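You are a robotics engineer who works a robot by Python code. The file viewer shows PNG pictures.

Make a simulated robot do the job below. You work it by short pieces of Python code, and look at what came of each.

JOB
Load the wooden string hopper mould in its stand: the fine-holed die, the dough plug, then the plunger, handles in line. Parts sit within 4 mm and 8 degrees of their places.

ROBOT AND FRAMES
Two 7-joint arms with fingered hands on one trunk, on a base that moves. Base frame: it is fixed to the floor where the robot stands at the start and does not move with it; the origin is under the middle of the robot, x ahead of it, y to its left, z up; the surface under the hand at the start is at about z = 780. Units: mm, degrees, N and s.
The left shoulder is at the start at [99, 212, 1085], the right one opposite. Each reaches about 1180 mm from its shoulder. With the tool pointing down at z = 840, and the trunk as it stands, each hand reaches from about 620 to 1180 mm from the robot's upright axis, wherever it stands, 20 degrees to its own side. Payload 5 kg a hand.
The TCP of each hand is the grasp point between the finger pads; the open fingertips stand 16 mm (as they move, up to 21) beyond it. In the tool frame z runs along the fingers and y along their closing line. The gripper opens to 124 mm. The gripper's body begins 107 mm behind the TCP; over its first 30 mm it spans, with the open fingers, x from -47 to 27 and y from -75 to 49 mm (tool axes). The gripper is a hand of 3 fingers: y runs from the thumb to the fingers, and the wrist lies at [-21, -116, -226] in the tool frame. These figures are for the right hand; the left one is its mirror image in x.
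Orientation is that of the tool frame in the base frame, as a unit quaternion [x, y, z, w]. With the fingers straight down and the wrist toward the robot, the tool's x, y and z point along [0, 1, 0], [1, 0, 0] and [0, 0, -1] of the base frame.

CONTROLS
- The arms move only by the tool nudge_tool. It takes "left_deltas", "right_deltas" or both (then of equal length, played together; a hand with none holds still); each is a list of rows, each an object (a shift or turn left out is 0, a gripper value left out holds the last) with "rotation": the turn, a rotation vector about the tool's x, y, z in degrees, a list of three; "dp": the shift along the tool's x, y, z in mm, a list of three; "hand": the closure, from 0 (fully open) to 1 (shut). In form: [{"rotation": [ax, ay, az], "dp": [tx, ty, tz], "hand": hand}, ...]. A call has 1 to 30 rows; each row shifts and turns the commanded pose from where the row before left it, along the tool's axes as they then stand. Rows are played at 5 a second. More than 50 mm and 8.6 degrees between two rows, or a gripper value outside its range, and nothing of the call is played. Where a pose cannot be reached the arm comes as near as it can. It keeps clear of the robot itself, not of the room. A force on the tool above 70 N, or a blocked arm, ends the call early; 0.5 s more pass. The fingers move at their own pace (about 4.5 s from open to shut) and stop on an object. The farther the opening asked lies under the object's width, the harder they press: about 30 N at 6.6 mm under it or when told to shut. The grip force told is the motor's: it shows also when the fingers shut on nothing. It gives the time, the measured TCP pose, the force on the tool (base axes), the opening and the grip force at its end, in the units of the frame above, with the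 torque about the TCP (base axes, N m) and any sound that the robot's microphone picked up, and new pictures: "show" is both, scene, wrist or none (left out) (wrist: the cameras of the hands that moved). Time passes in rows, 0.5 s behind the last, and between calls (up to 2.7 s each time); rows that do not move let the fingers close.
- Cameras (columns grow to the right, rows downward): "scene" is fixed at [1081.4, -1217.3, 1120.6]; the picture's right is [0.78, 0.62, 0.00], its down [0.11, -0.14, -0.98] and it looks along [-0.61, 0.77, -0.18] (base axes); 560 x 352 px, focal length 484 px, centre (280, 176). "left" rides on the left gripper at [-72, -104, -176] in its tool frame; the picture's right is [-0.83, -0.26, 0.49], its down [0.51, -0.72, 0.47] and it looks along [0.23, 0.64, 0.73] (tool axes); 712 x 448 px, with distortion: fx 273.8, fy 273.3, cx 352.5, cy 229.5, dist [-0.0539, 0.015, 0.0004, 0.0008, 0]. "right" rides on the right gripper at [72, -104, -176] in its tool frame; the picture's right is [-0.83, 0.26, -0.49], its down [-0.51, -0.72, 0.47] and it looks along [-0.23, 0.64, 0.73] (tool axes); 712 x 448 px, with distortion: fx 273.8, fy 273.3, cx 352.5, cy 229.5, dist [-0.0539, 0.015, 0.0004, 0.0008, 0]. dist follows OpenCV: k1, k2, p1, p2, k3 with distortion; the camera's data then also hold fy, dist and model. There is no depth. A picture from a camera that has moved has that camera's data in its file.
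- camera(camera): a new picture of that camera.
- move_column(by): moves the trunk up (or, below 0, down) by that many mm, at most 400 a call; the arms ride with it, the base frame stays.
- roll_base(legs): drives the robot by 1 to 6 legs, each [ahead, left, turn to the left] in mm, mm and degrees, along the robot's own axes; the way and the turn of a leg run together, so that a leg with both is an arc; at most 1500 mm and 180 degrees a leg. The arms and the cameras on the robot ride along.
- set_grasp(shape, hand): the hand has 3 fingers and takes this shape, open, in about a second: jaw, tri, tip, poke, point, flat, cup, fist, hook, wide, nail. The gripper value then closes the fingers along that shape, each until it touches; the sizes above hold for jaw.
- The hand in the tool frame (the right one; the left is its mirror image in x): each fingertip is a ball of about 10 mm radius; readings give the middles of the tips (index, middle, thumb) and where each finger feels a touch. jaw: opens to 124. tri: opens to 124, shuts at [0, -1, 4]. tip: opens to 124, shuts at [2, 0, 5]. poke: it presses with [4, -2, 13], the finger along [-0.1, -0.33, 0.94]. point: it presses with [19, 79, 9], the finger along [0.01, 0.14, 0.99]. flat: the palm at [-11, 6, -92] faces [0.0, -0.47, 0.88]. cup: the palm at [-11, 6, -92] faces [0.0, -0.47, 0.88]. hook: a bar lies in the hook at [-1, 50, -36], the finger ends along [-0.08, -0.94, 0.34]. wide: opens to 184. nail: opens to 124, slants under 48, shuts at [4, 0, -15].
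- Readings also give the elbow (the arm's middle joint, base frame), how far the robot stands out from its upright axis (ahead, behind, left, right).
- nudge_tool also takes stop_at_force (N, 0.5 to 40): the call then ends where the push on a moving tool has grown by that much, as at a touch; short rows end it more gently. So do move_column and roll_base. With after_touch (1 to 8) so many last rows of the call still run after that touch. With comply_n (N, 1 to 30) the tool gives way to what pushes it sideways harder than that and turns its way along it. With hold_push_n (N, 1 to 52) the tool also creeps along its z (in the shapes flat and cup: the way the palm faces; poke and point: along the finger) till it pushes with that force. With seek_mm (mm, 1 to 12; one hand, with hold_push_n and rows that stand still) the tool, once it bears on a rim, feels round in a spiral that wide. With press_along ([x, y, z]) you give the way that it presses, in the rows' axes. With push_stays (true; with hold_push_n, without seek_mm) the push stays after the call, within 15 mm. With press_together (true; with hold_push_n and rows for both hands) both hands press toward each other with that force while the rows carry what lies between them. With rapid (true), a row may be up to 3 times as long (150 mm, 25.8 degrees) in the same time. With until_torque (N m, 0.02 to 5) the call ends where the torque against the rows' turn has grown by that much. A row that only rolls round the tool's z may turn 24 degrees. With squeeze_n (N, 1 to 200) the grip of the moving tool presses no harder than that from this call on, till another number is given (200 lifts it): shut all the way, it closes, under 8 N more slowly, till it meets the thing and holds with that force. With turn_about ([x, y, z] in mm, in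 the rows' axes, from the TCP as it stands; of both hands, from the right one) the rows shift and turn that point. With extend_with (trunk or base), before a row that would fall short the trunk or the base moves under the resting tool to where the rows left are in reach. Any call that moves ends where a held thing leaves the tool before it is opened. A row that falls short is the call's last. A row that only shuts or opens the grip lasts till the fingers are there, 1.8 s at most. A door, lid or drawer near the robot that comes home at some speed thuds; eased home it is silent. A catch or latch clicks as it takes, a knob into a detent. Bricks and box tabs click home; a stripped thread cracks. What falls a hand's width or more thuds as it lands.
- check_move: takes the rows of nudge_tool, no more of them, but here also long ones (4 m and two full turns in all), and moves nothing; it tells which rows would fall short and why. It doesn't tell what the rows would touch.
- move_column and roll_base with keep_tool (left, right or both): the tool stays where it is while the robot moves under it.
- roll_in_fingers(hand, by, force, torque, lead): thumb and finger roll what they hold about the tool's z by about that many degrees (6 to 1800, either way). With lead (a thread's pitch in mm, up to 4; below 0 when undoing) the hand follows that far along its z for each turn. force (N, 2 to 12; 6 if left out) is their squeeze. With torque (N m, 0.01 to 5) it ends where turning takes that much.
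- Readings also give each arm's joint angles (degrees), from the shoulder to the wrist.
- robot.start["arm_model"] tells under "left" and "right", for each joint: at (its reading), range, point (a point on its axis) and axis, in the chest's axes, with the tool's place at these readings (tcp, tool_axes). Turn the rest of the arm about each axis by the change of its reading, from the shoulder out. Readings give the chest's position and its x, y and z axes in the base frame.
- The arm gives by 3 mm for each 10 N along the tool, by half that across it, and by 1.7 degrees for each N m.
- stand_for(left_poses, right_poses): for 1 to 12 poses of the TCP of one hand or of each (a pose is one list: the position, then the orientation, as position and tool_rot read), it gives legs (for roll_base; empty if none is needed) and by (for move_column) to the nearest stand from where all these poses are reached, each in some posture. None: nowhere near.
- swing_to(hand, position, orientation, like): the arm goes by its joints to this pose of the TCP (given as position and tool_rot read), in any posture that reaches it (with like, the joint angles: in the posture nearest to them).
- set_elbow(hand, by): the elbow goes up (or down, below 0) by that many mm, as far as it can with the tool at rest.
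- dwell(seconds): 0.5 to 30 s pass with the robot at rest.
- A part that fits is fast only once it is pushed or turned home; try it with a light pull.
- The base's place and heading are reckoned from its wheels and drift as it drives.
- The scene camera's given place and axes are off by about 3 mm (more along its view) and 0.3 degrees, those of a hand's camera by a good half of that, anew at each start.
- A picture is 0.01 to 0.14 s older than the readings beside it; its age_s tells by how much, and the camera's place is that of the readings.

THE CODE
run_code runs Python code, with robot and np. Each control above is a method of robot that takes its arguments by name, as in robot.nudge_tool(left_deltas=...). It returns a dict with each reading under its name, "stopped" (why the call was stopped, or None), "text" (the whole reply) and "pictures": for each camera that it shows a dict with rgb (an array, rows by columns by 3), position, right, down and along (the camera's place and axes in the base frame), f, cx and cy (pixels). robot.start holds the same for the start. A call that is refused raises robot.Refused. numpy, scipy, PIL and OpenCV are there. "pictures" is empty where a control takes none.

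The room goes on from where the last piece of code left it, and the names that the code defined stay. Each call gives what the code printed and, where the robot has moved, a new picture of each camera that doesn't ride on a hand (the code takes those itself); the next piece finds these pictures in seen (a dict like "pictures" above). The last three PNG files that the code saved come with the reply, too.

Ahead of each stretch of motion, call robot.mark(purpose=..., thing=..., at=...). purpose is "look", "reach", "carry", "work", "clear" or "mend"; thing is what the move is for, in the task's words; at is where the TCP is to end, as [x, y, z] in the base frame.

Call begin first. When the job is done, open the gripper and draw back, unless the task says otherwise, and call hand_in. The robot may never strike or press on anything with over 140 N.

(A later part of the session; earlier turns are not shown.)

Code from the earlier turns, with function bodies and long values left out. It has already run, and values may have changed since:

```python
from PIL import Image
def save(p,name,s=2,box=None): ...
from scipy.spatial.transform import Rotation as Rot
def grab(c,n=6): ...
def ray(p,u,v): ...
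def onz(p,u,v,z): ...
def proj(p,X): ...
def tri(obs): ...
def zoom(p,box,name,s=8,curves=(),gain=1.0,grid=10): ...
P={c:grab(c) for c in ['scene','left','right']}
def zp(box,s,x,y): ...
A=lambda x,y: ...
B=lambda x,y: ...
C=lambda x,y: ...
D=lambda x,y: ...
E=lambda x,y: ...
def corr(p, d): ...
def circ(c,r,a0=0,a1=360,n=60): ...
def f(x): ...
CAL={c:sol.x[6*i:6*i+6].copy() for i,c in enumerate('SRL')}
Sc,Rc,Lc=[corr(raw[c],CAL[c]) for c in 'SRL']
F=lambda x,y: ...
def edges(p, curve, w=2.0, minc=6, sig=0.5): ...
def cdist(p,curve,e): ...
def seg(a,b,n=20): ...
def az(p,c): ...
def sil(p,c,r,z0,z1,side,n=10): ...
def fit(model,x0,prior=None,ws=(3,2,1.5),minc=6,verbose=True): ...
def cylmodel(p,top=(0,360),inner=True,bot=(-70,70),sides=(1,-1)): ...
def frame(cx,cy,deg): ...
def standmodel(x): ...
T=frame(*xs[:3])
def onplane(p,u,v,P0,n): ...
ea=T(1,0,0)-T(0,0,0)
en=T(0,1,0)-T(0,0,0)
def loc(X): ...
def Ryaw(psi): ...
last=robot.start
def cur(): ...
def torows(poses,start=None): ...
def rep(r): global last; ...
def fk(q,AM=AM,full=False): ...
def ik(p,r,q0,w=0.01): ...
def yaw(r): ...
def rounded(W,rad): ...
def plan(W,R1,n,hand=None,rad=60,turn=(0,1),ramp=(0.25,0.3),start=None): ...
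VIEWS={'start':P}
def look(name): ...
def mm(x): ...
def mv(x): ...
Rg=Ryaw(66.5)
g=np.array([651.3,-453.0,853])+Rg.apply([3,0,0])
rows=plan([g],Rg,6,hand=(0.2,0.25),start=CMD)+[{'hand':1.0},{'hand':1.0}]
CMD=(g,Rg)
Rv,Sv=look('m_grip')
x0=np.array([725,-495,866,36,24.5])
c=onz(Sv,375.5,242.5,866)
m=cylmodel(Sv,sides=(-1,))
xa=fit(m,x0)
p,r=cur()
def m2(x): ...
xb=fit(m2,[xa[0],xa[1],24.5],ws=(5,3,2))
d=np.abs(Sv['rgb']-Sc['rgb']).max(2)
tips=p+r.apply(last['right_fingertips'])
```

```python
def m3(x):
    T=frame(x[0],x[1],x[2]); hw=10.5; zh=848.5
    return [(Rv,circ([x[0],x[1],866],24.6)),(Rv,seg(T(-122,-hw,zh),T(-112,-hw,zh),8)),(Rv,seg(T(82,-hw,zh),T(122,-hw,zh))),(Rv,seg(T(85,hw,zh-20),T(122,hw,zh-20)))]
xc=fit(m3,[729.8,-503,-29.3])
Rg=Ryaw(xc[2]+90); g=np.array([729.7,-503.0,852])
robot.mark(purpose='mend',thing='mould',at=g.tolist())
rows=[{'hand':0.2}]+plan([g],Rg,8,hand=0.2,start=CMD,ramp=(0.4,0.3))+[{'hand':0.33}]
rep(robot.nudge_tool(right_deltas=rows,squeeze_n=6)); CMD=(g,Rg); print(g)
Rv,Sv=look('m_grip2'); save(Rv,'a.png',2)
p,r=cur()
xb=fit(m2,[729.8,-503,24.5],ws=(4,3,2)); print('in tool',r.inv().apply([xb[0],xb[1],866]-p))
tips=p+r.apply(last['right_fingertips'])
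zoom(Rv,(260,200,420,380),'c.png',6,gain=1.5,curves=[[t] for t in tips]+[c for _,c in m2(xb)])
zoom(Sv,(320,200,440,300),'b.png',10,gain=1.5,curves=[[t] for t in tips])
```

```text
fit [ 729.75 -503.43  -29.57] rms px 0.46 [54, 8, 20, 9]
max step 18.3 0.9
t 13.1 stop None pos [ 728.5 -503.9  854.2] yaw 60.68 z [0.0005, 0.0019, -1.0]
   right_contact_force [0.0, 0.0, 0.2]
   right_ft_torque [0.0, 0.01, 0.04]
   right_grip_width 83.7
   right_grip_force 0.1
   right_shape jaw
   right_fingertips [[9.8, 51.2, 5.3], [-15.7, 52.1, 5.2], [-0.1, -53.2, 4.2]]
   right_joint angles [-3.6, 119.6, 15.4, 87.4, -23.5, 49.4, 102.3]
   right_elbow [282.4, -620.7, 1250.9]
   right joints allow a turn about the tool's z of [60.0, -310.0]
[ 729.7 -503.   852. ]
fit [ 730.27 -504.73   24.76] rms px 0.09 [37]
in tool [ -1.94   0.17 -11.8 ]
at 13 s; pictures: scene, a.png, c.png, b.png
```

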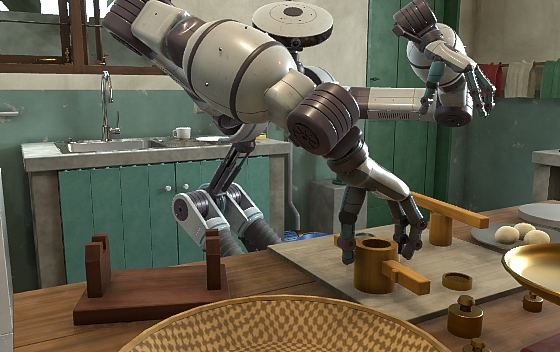

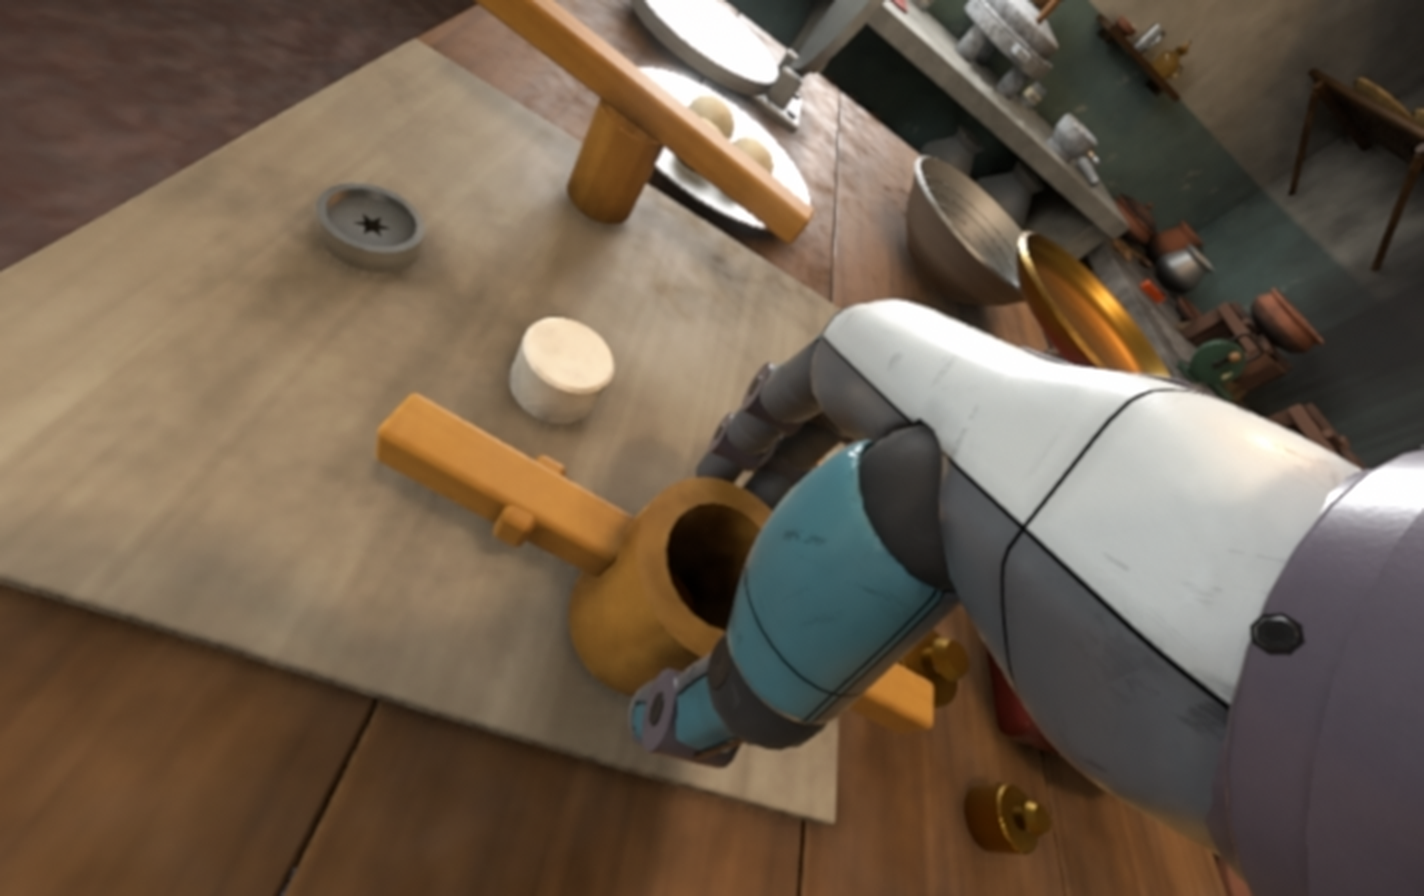

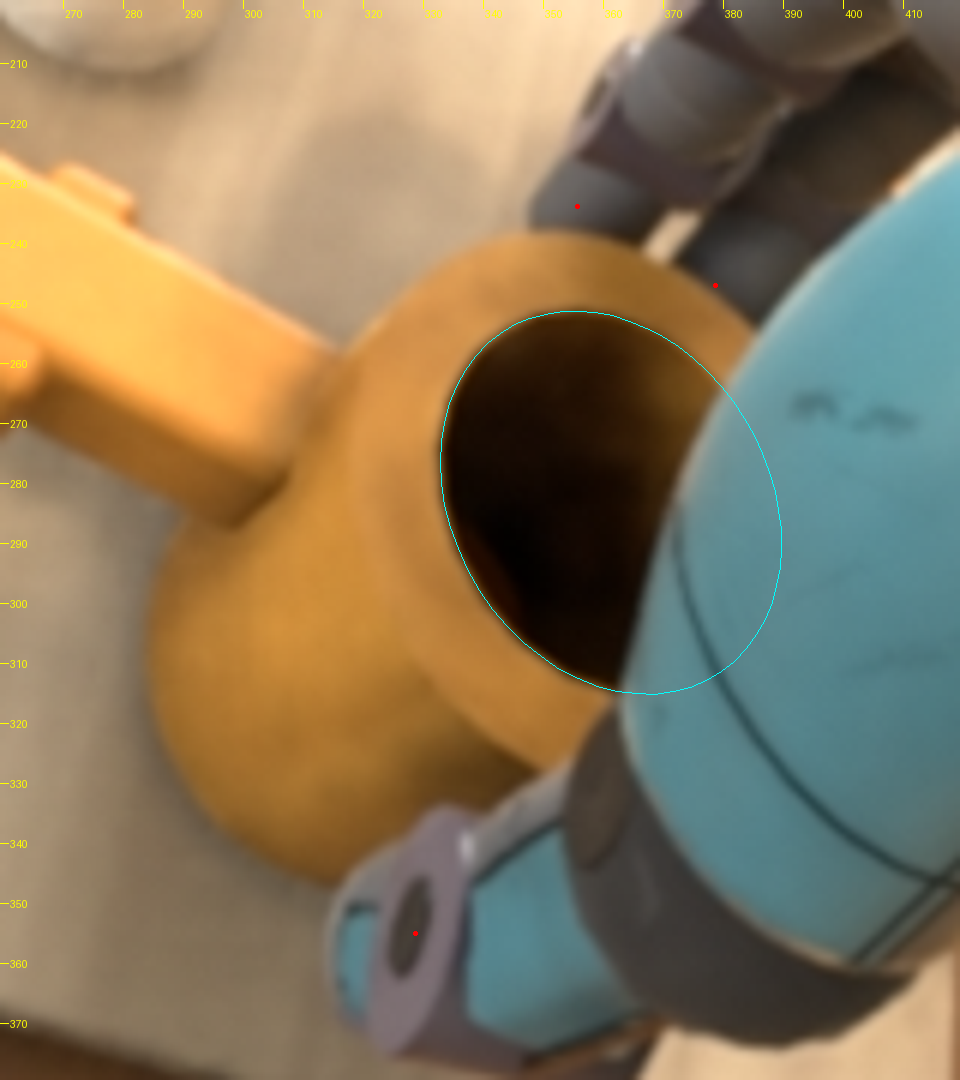

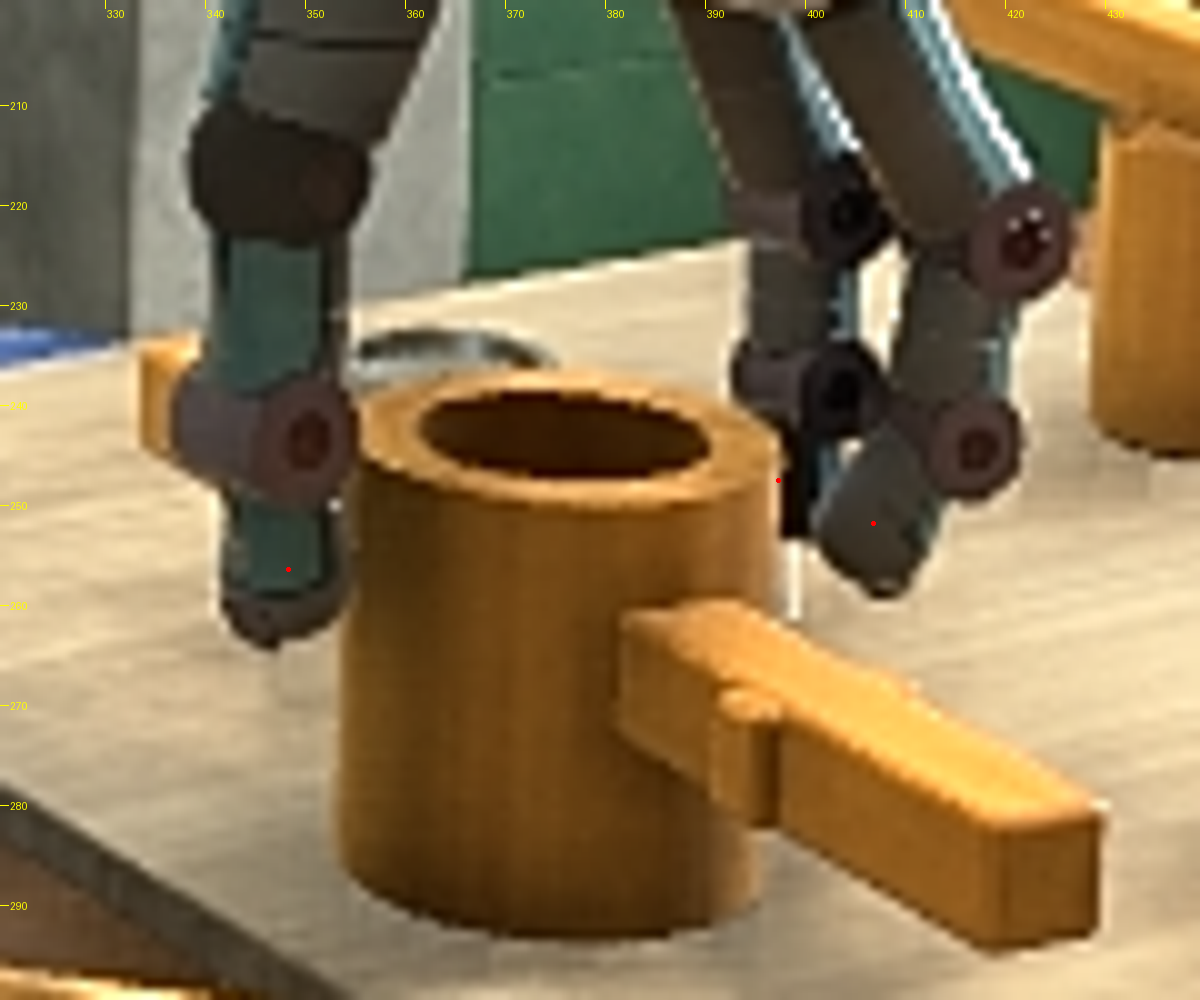

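```python
g=g+Rg.apply([-1,0,0])
robot.mark(purpose='reach',thing='mould',at=g.tolist())
rep(robot.nudge_tool(right_deltas=[{'dp':[-1,0,0],'hand':0.37},{'hand':0.49},{'hand':0.49}],squeeze_n=7)); CMD=(g,Rg)
Rv,Sv=look('m_grip3')
p,r=cur()
xb=fit(m2,[729.8,-503,24.5],ws=(4,3,2)); print('in tool',r.inv().apply([xb[0],xb[1],866]-p))
tips=p+r.apply(last['right_fingertips'])
zoom(Rv,(170,180,480,390),'c.png',4,gain=1.3,curves=[[t] for t in tips]+[c for _,c in m2(xb)])
zoom(Sv,(320,200,440,300),'b.png',10,gain=1.5,curves=[[t] for t in tips])
```

```text
t 15.1 stop None pos [ 729.2 -503.6  852.2] yaw 60.68 z [0.0005, 0.0019, -1.0]
   left_mean force [-0.21, -0.37, 0.14]
   right_contact_force [-0.7, -0.4, -0.7]
   right_mean force [-0.37, -0.55, -0.13]
   right_ft_torque [0.0, 0.0, -0.01]
   right_grip_width 65.7
   right_grip_force 7.2
   right_shape jaw
   right_fingertips [[8.7, 42.3, 5.2], [-15.2, 42.6, 5.0], [0.0, -43.8, 4.4]]
   right_touch [[6.9, 34.7, 4.2], [-13.5, 35.2, 5.0], [0.6, -36.1, 3.4]]
   right_joint angles [-3.9, 119.6, 15.5, 87.1, -23.4, 49.4, 102.2]
   right_elbow [283.6, -620.1, 1250.6]
   right joints allow a turn about the tool's z of [60.0, -310.0]
fit [ 730.33 -502.76   24.66] rms px 0.1 [37]
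in tool [ -0.56   1.31 -13.8 ]
at 15 s; pictures: scene, c.png, b.png
```

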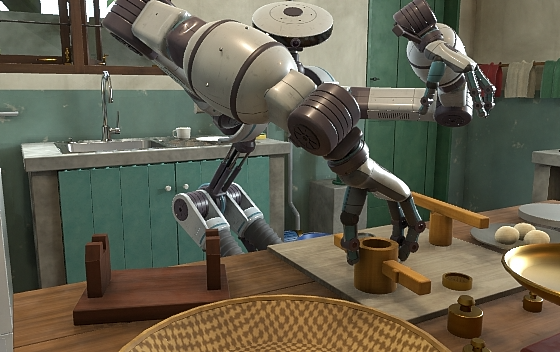

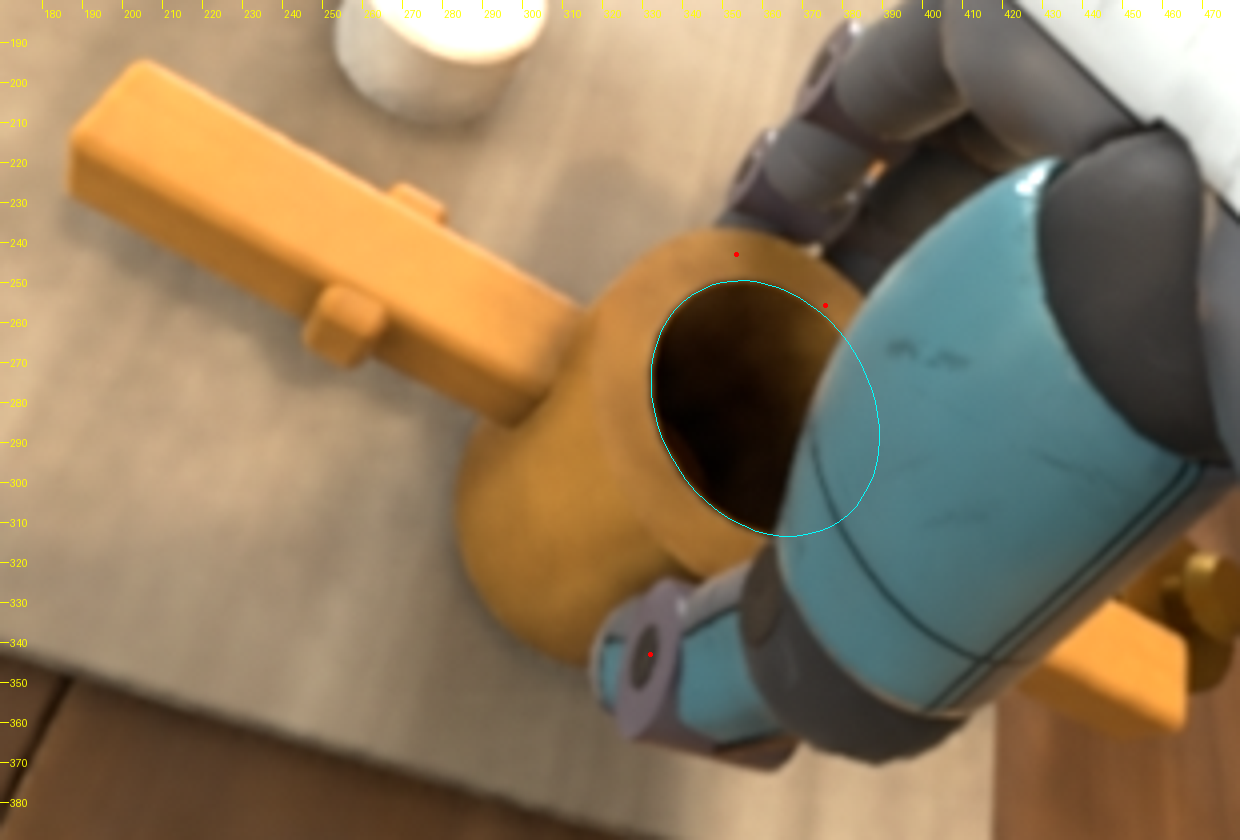

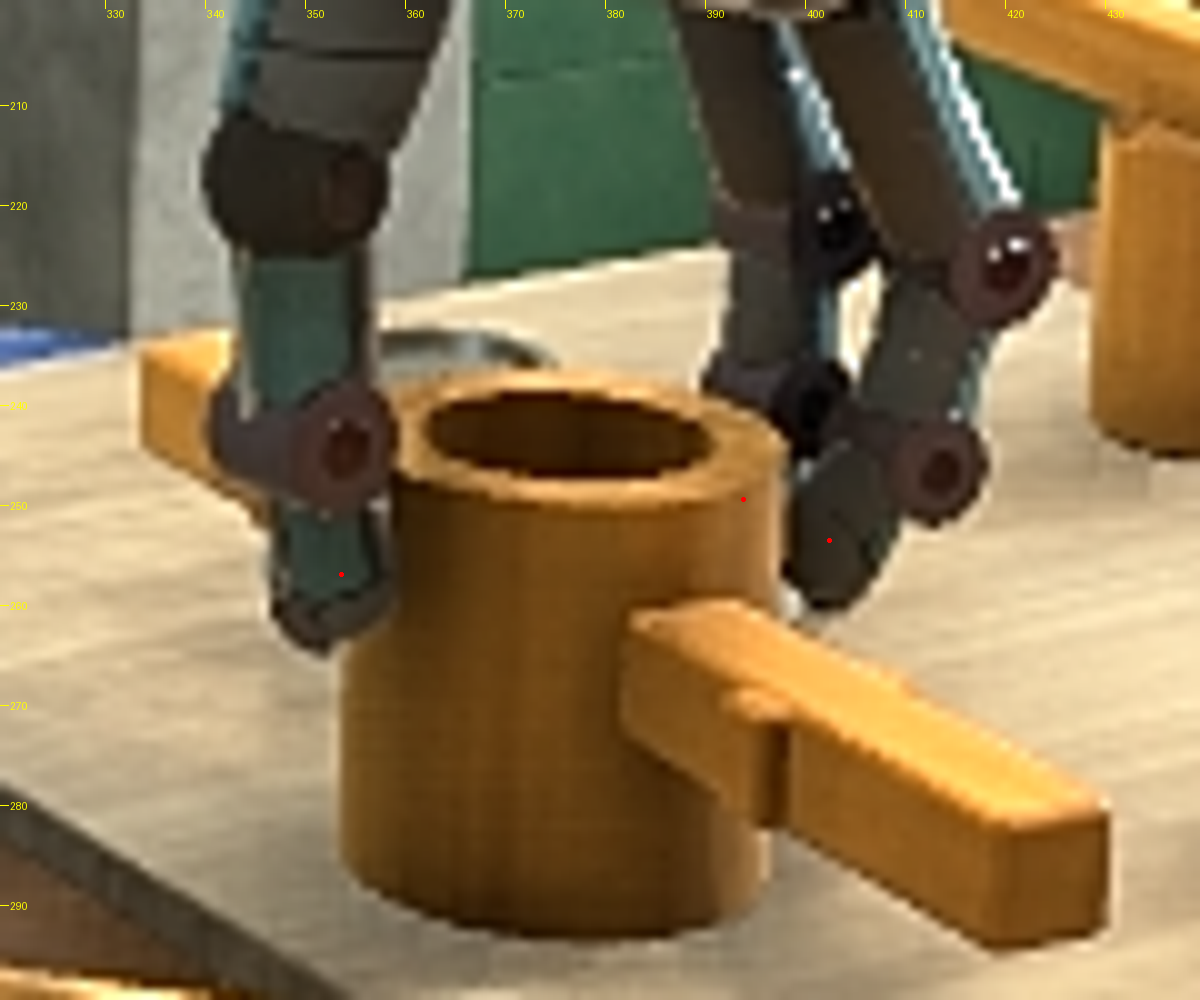

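```python
robot.mark(purpose='carry',thing='mould',at=[456.1,-748.3,886])
g2=g+[0,0,25]
rep(robot.nudge_tool(right_deltas=plan([g2],Rg,4,start=CMD))); CMD=(g2,Rg)
Rv,Sv=look('m_lift')
# tool-frame camera: mean of the readings
def toolcam(pic):
    q=dict(pic); q['position']=np.array([72,-104,-176.]); q['right']=np.array([-0.8306,0.2608,-0.492]); q['down']=np.array([-0.506,-0.7215,0.4726]); q['along']=np.array([-0.232,0.6413,0.7314]); return corr(q,CAL['R'])
def posed(x):
    Q=Rot.from_rotvec(np.radians(x[3:6])); return lambda X: Q.apply(X)+np.array(x[:3])
def mould_in_hand(pic):
    Tc=toolcam(pic)
    def m(x):
        F=posed(x); hw=10.5
        cs=[circ([0,0,0],24.6,-85,105,50),circ([0,0,0],36.2,40,110,20),circ([0,0,75],36.2,-100,-5,30),
            seg([123,hw,17.6],[82,hw,17.6]),seg([62,hw,17.6],[42,hw,17.6],10),seg([123,-hw,37.6],[86,-hw,37.6]),seg([123,-hw,17.6],[82,-hw,17.6]),seg([127.5,7,17.6],[127.5,-7,17.6],10)]
        return [(Tc,F(c)) for c in cs]
    x=fit(m,[-0.5,1,-13.8,0,0,0],prior=lambda x:(x-[-0.5,1,-13.8,0,0,0])/[5,5,2,5,5,5],ws=(4,3,2,1.5)); return Tc,x,[c for _,c in m(x)]
mould_in_hand(VIEWS['m_grip3']['right'])
Tc,x,cs=mould_in_hand(VIEWS['m_lift']['right'])
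zoom(Tc,(170,180,480,390),'c.png',4,gain=1.3,curves=cs)
zoom(Sv,(320,200,440,300),'b.png',10,gain=1.5)
```

```text
max step 8.6 0.0
t 16.4 stop None pos [ 729.  -503.6  877.4] yaw 60.68 z [0.0005, 0.0019, -1.0]
   right_contact_force [-0.3, 0.3, -0.4]
   right_ft_torque [0.0, 0.01, 0.01]
   right_grip_width 65.7
   right_grip_force 7.0
   right_shape jaw
   right_fingertips [[8.7, 42.3, 5.2], [-15.2, 42.6, 5.0], [0.0, -43.8, 4.4]]
   right_touch [[7.6, 35.1, 5.2], [-12.9, 34.6, 5.3], [1.5, -35.8, 3.7]]
   right_joint angles [-1.2, 120.2, 14.7, 87.2, -23.4, 51.0, 103.4]
   right_elbow [279.3, -621.2, 1264.5]
   right joints allow a turn about the tool's z of [60.0, -310.0]
fit [  0.05   0.92 -14.06  -0.29   0.05  -0.72] rms px 0.37 [50, 18, 30, 20, 10, 20, 20, 10]
fit [  0.13   1.21 -13.72  -0.18  -0.26  -0.7 ] rms px 0.35 [50, 19, 30, 20, 10, 20, 20, 10]
at 16 s; pictures: scene, c.png, b.png
```

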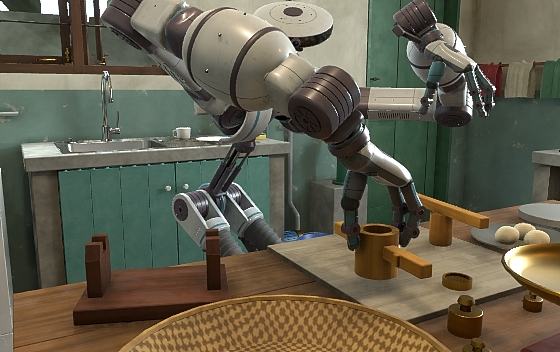

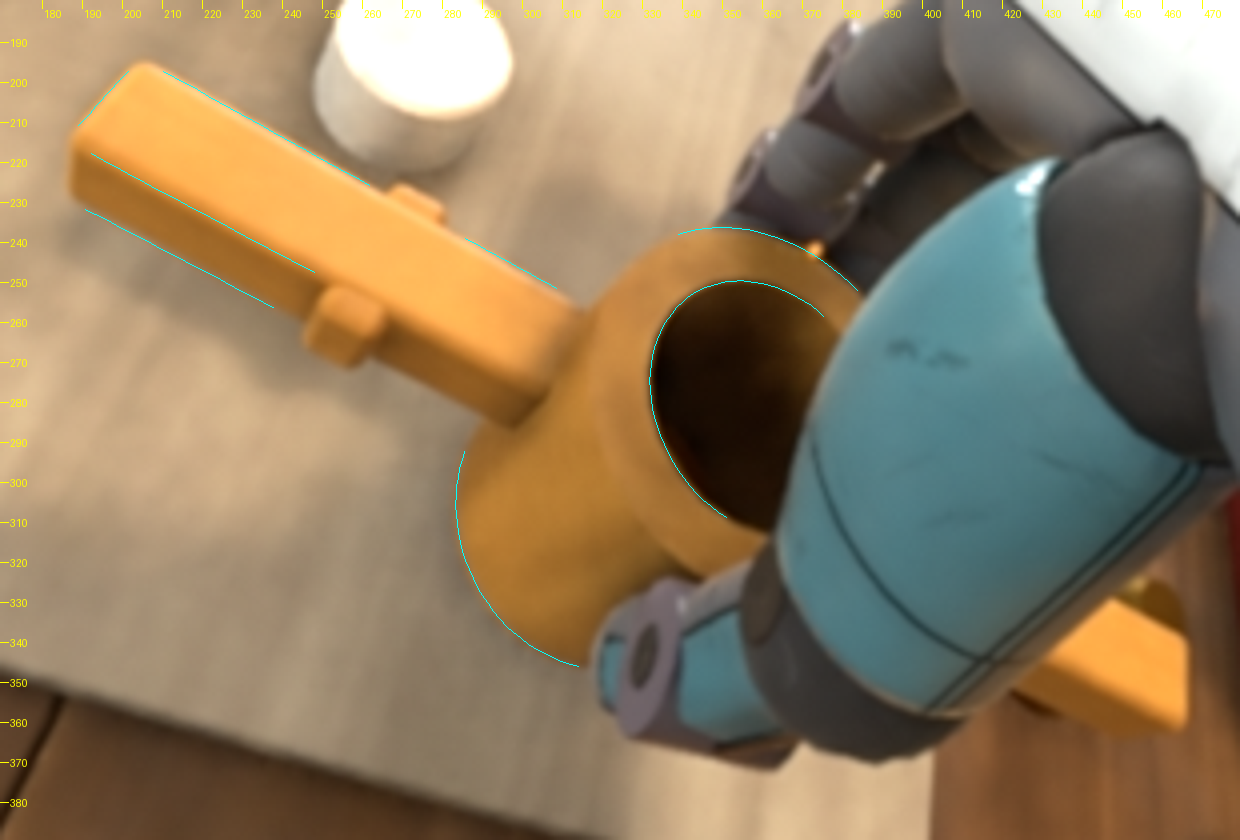

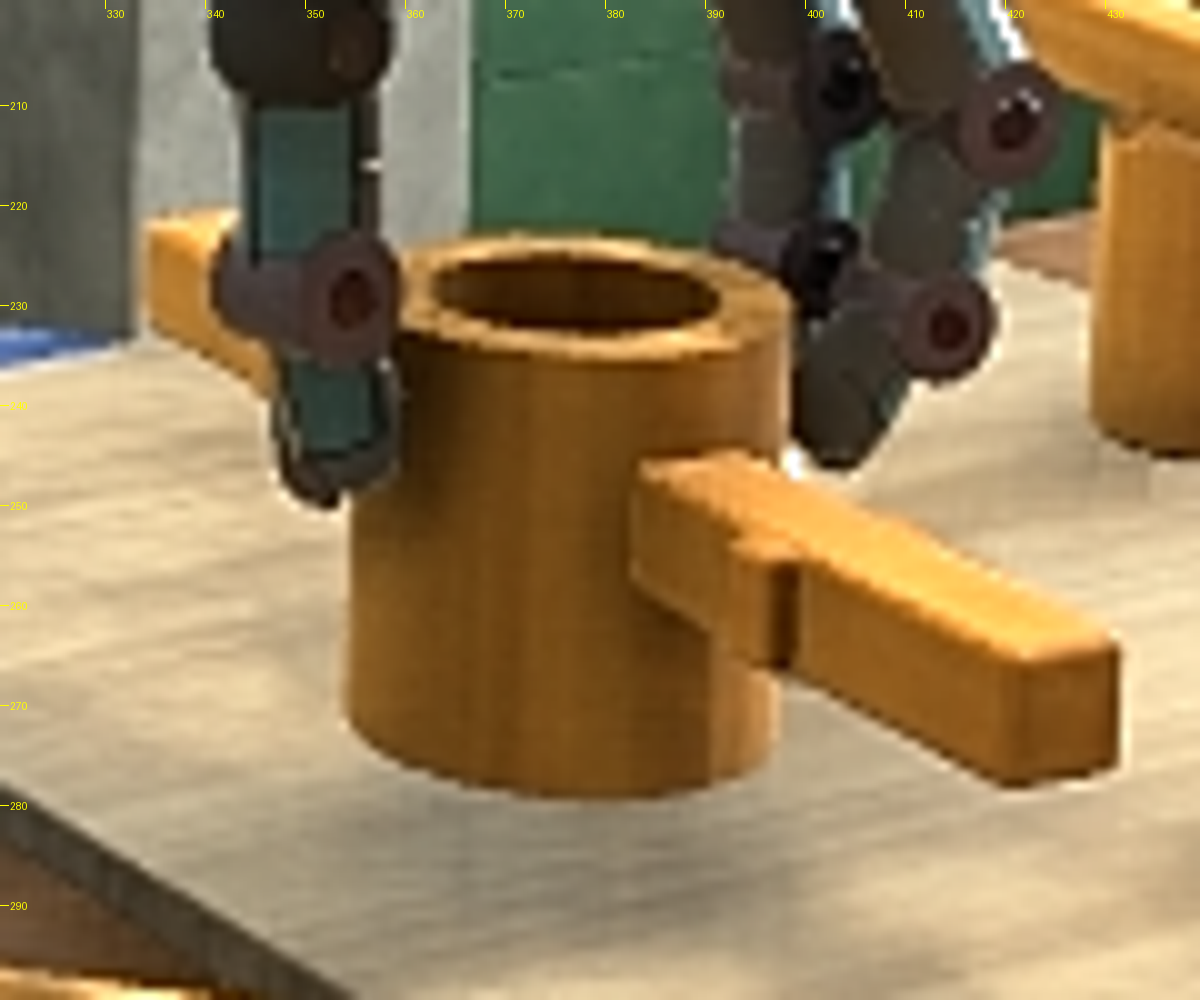

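```python
Rs=Ryaw(136.9); s=np.array([456.1,-748.3,925])-Rs.apply([0,0.5,0])
robot.mark(purpose='carry',thing='mould',at=[s[0],s[1],886])
rows=plan([[g[0]-25,g[1]-22,975],[s[0],s[1],975],s],Rs,22,start=CMD,rad=[80,45],turn=(0.12,0.85),ramp=(0.2,0.3))
rep(robot.nudge_tool(right_deltas=rows)); CMD=(s,Rs); print(s)
Rv,Sv=look('m_over')
Tc,x,cs=mould_in_hand(VIEWS['m_over']['right'])
save(Rv,'a.png',2)
zoom(Sv,(50,175,250,335),'b.png',7,gain=1.6)
```

```text
max step 27.3 5.9
t 21.0 stop None pos [ 457.1 -749.   925.9] yaw 136.77 z [0.0008, -0.0018, -1.0]
   right_contact_force [-0.3, -0.5, -2.1]
   right_ft_torque [0.01, 0.02, 0.02]
   right_grip_width 64.8
   right_grip_force 6.7
   right_shape jaw
   right_fingertips [[9.4, 42.6, 5.1], [-15.4, 41.9, 4.9], [-0.2, -43.3, 2.6]]
   right_touch [[6.5, 34.2, 4.7], [-12.3, 33.6, 3.9], [0.7, -35.0, 2.6]]
   right_joint angles [26.8, 116.5, -18.0, 78.8, -42.2, 104.4, 23.4]
   right_elbow [165.5, -644.5, 1280.2]
   right joints allow a turn about the tool's z of [170.0, -200.0]
[ 456.47 -748.64  925.  ]
fit [  0.03   1.77 -14.21   1.06   0.55  -0.77] rms px 0.26 [50, 20, 21, 20, 10, 17, 7, 10]
at 21 s; pictures: scene, a.png, b.png
```

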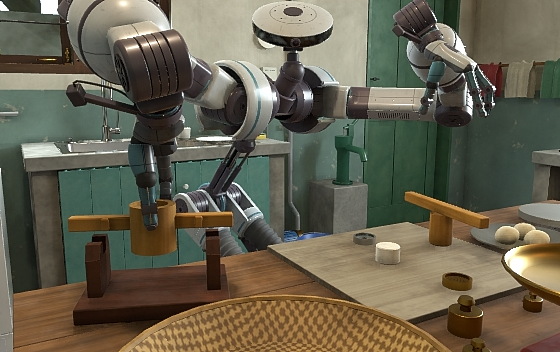

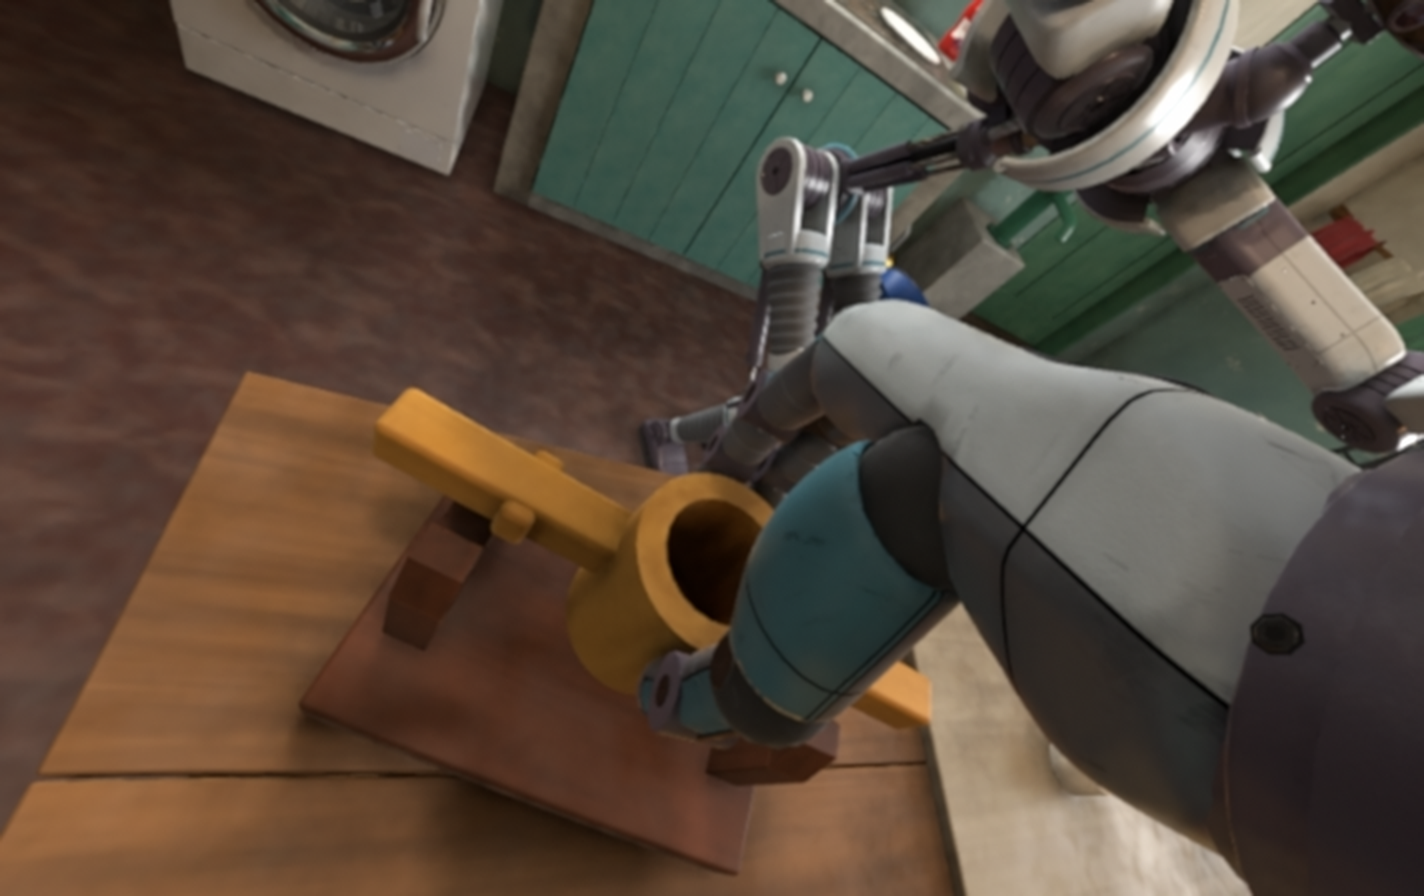

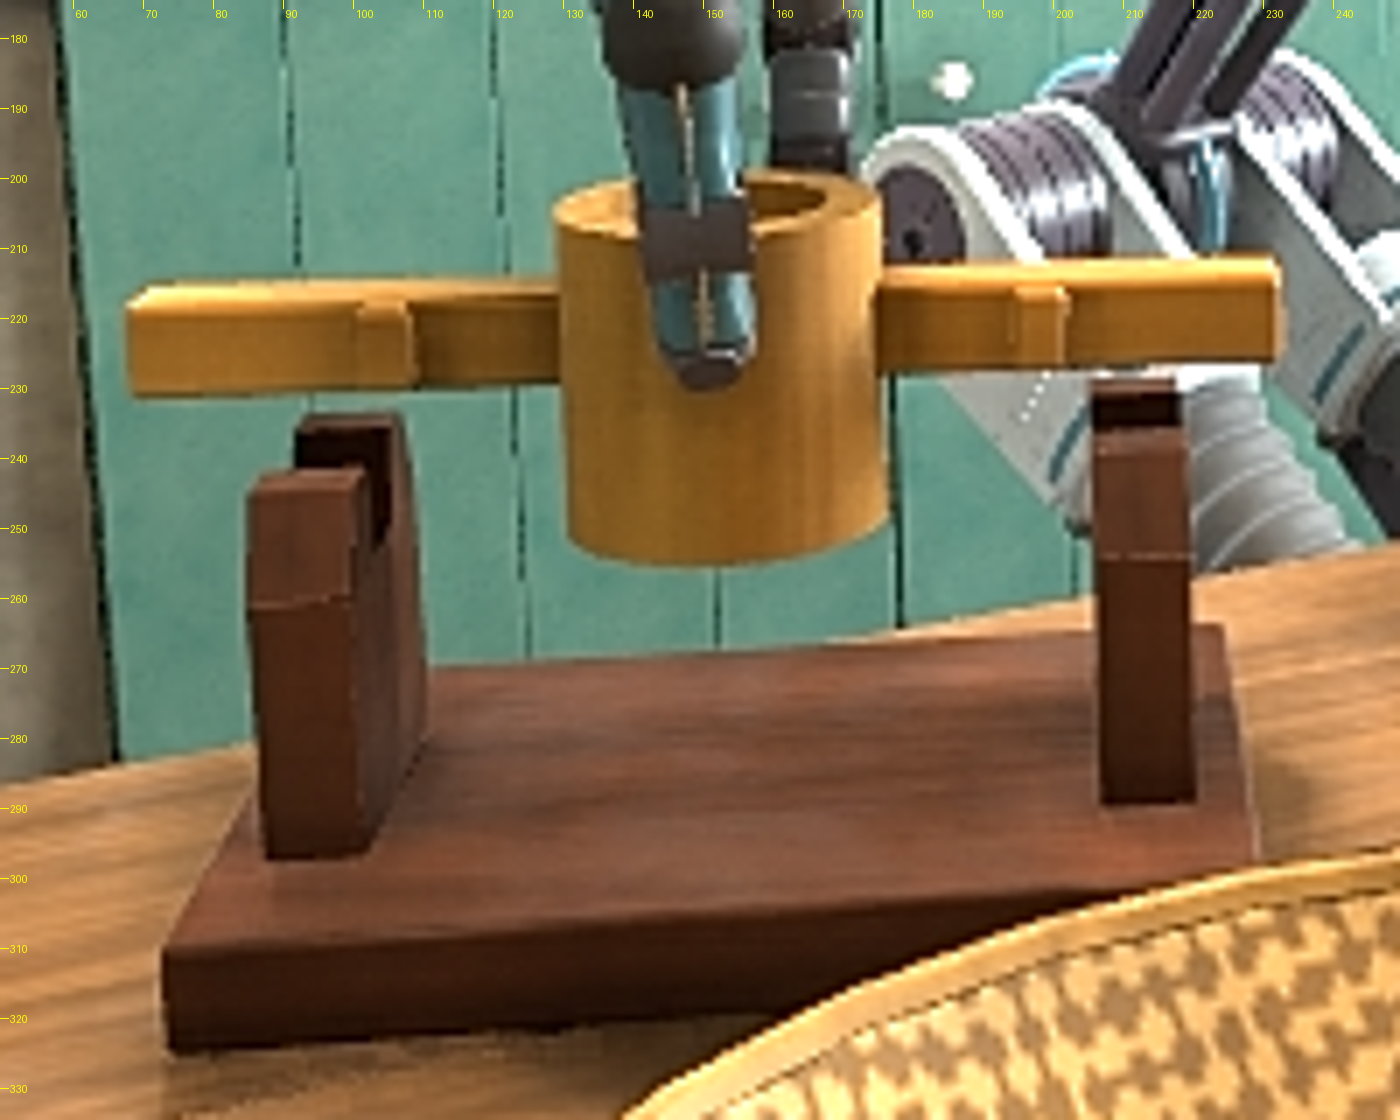

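```python
def worldcam(pic,pose):
    q=toolcam(pic); p,r=pose
    for k in('right','down','along'): q[k]=r.apply(q[k])
    q['position']=p+r.apply(q['position']); return q
W=worldcam(VIEWS['m_over']['right'],CMD)
xh=x.copy(); Fh=posed(xh); Mw=lambda X: CMD[0]+CMD[1].apply(Fh(X))
def st2(x):
    cx,cy,th,zb=x[:4]; T=frame(cx,cy,th); hl,hw,pi,po,pw,ni,h=114.4,80,80.7,102.5,x[4],x[5],83
    zt=zb+h
    return [(W,seg(T(-hl,hw-5,zb),T(-hl,10,zb))),(W,seg(T(-hl+5,hw,zb),T(hl-5,hw,zb),60)),(W,seg(T(hl,hw-3,zb),T(hl,40,zb))),
      (W,seg(T(-po+3,pw,zb),T(-pi-3,pw,zb),10)),(W,seg(T(-po+3,pw,zt),T(-pi-3,pw,zt),10)),(W,seg(T(-po+3,ni,zt),T(-pi-3,ni,zt),10)),(W,seg(T(-pi,ni+2,zt),T(-pi,pw-2,zt),10)),(W,seg(T(-po,ni+2,zt),T(-po,pw-2,zt),10)),
      (W,seg(T(-pi,pw,zb+3),T(-pi,pw,zt-3))),(W,seg(T(po,pw,zb+3),T(po,pw,zt-28))),(W,seg(T(po-3,pw,zb),T(pi+3,pw,zb),10))]
x0=np.array([456.1,-748.3,47.4,801.7,35,13.5])
zoom(W,(135,180,335,370),'a.png',7,gain=2.6,curves=[c for _,c in st2(x0)]+cs)
xs2=fit(st2,x0,ws=(4,3,2),minc=2)
zoom(W,(135,180,480,448),'c.png',4,gain=2.6,curves=[c for _,c in st2(xs2)])
T2=frame(*xs2[:3]); ea2=T2(1,0,0)-T2(0,0,0); en2=T2(0,1,0)-T2(0,0,0)
for X in ([91,0,37.6],[0,0,37.6],[-91,0,37.6]):
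    w=Mw(np.array(X))-T2(0,0,0); print('hand cam rel',round(w@ea2,1),round(w@en2,1),round(w[2],1),' abs',loc(Mw(np.array(X))))
G=lambda x,y: zp((50,175),7,x,y)
print('lugs in scene',[loc(onplane(Sv,*G(*xy),T(0,16,0),en)) for xy in [(357,384),(1064,366)]],'ends',[loc(onplane(Sv,*G(*xy),T(0,10.5,0),en)) for xy in [(130,398),(1281,360)]])
```

```text
fit [ 456.39 -744.76   47.59  799.67   41.19   15.09] rms px 0.49 [20, 60, 20, 10, 1, 10, 7, 3, 19, 20, 10]
hand cam rel -94.2 1.7 902.5  abs [-91.38  -0.16 902.5 ]
hand cam rel -3.2 1.6 901.6  abs [ -0.39  -0.6  901.62]
hand cam rel 87.8 1.5 900.7  abs [ 90.61  -1.03 900.73]
lugs in scene [array([-80.99,  16.  , 904.34]), array([ 74.86,  16.  , 901.77])] ends [array([-130.54,   10.5 ,  901.69]), array([125.13,  10.5 , 899.47])]
at 21 s; pictures: a.png, c.png
```

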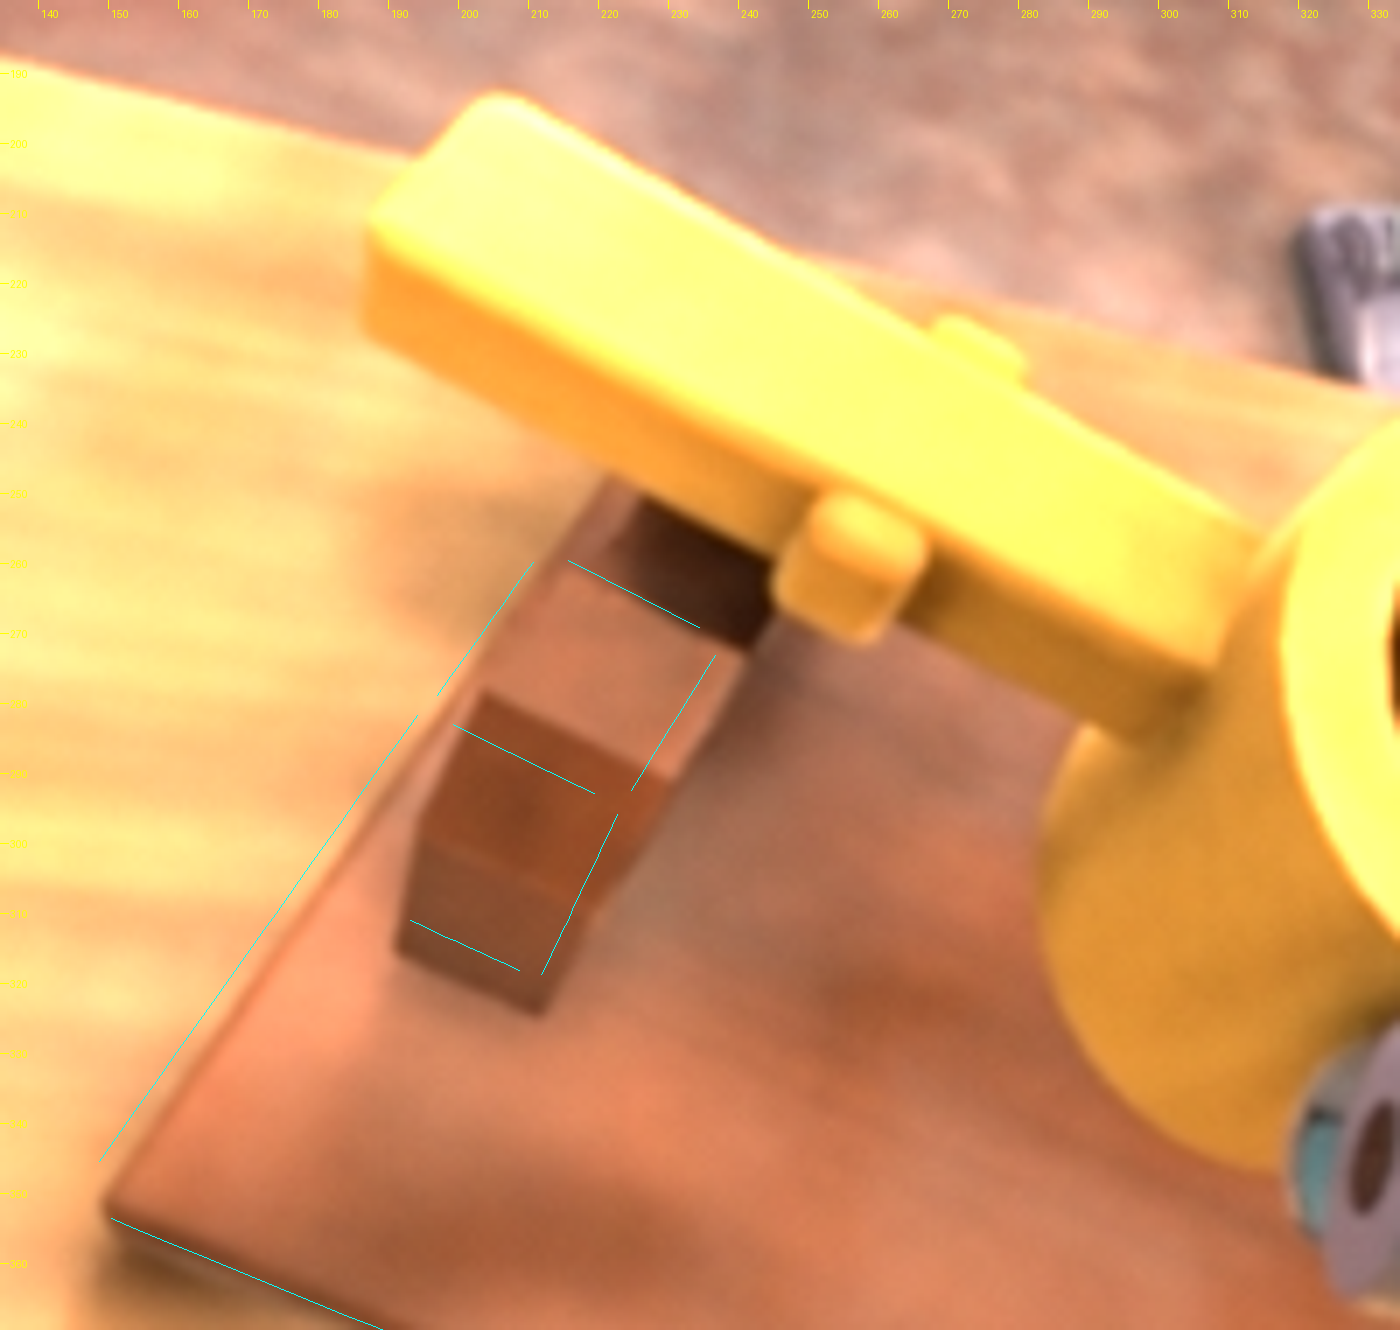

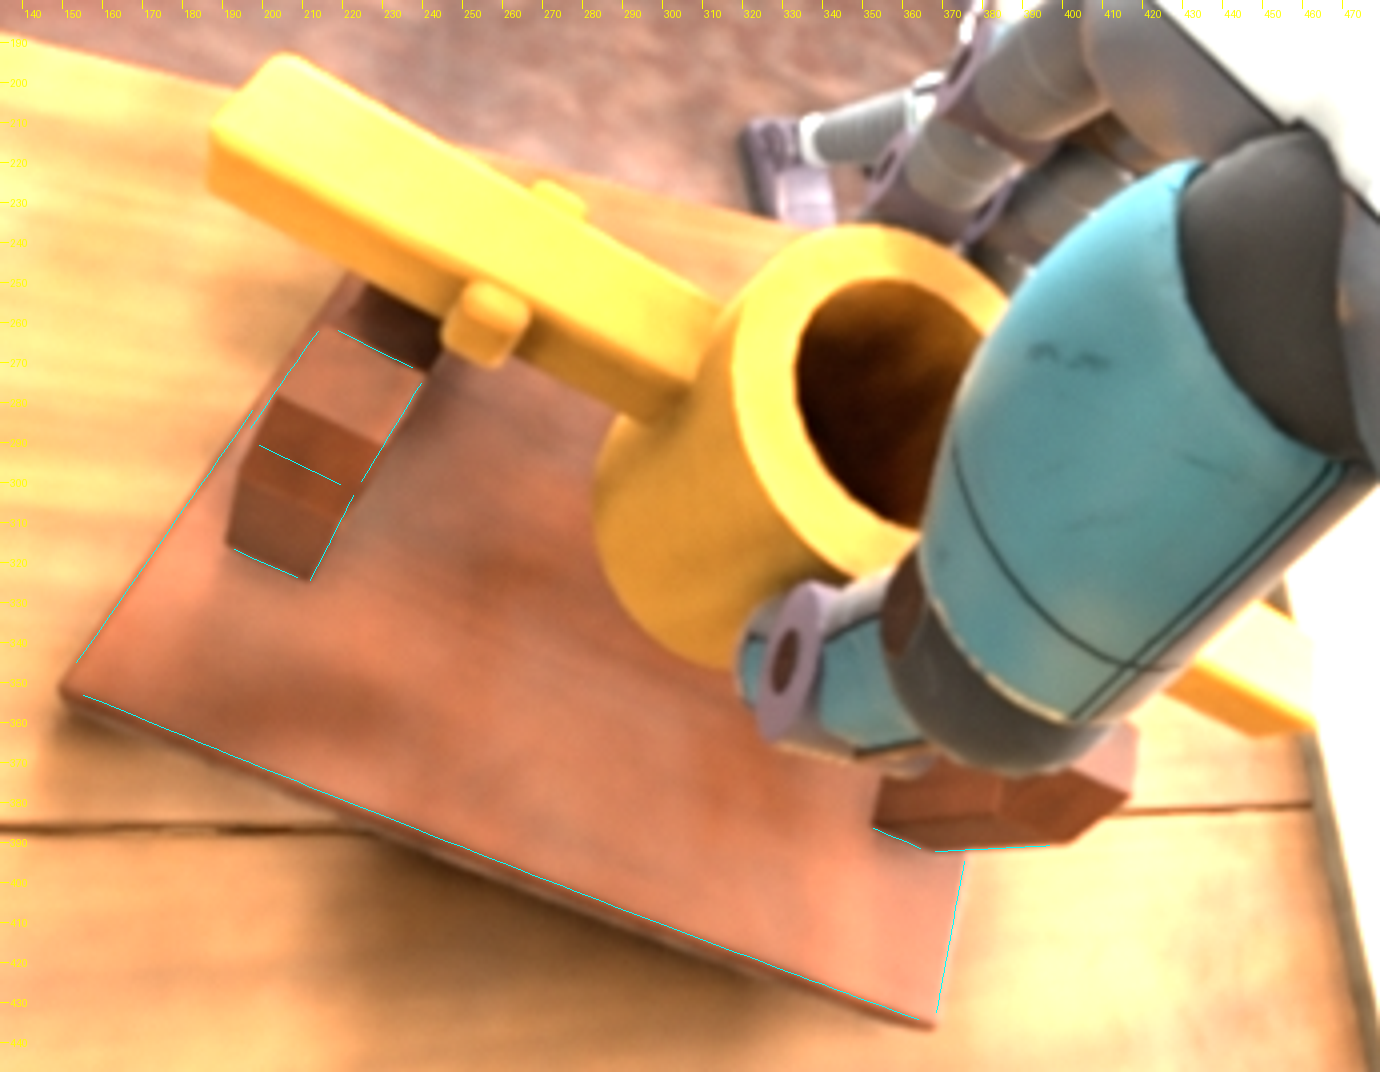

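```python
s2=s+3.0*ea-0.4*en
robot.mark(purpose='carry',thing='mould',at=[s2[0],s2[1],885])
poses=[(s+(s2-s)*f+[0,0,z-925],Rs,None) for f,z in [(0.5,921),(1,916),(1,911),(1,906),(1,901),(1,896),(1,892),(1,889),(1,887),(1,885),(1,883.5),(1,882)]]
rep(robot.nudge_tool(right_deltas=torows(poses,CMD),stop_at_force=3))
Rv,Sv=look('m_down')
Tc,x,cs=mould_in_hand(VIEWS['m_down']['right'])
zoom(Tc,(135,170,480,448),'a.png',4,gain=2.0)
zoom(Sv,(50,195,250,335),'b.png',7,gain=1.6)
```

```text
t 22.9 stop stopped in row 7 (right hand): the force on the tool changed by as much as was asked; the commanded pose now lies on the row's line, as far along as the tool got pos [ 456.6 -746.   901.3] yaw 136.77 z [0.0008, -0.0018, -1.0]
   right_contact_force [0.7, 0.2, -2.4]
   right_ft_torque [-0.01, -0.02, 0.03]
   right_grip_width 65.3
   right_grip_force 6.8
   right_shape jaw
   right_fingertips [[7.5, 42.0, 4.8], [-15.4, 41.9, 4.9], [-0.2, -43.3, 2.6]]
   right_touch [[6.4, 34.9, 4.6], [-12.7, 33.1, 4.5], [1.2, -36.0, 4.0]]
   right_joint angles [25.3, 115.3, -17.6, 79.5, -43.0, 102.4, 23.6]
   right_elbow [166.9, -651.0, 1270.3]
   right joints allow a turn about the tool's z of [180.0, -190.0]
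   stopped in row 7 (right hand) the force on the tool changed by as much as was asked; the commanded pose now lies on the row's line, as far along as the tool got
fit [ -2.08   1.03 -14.56   0.33   5.85  -4.11] rms px 0.24 [50, 19, 25, 0, 1, 7, 0, 8]
at 23 s; pictures: scene, a.png, b.png
```

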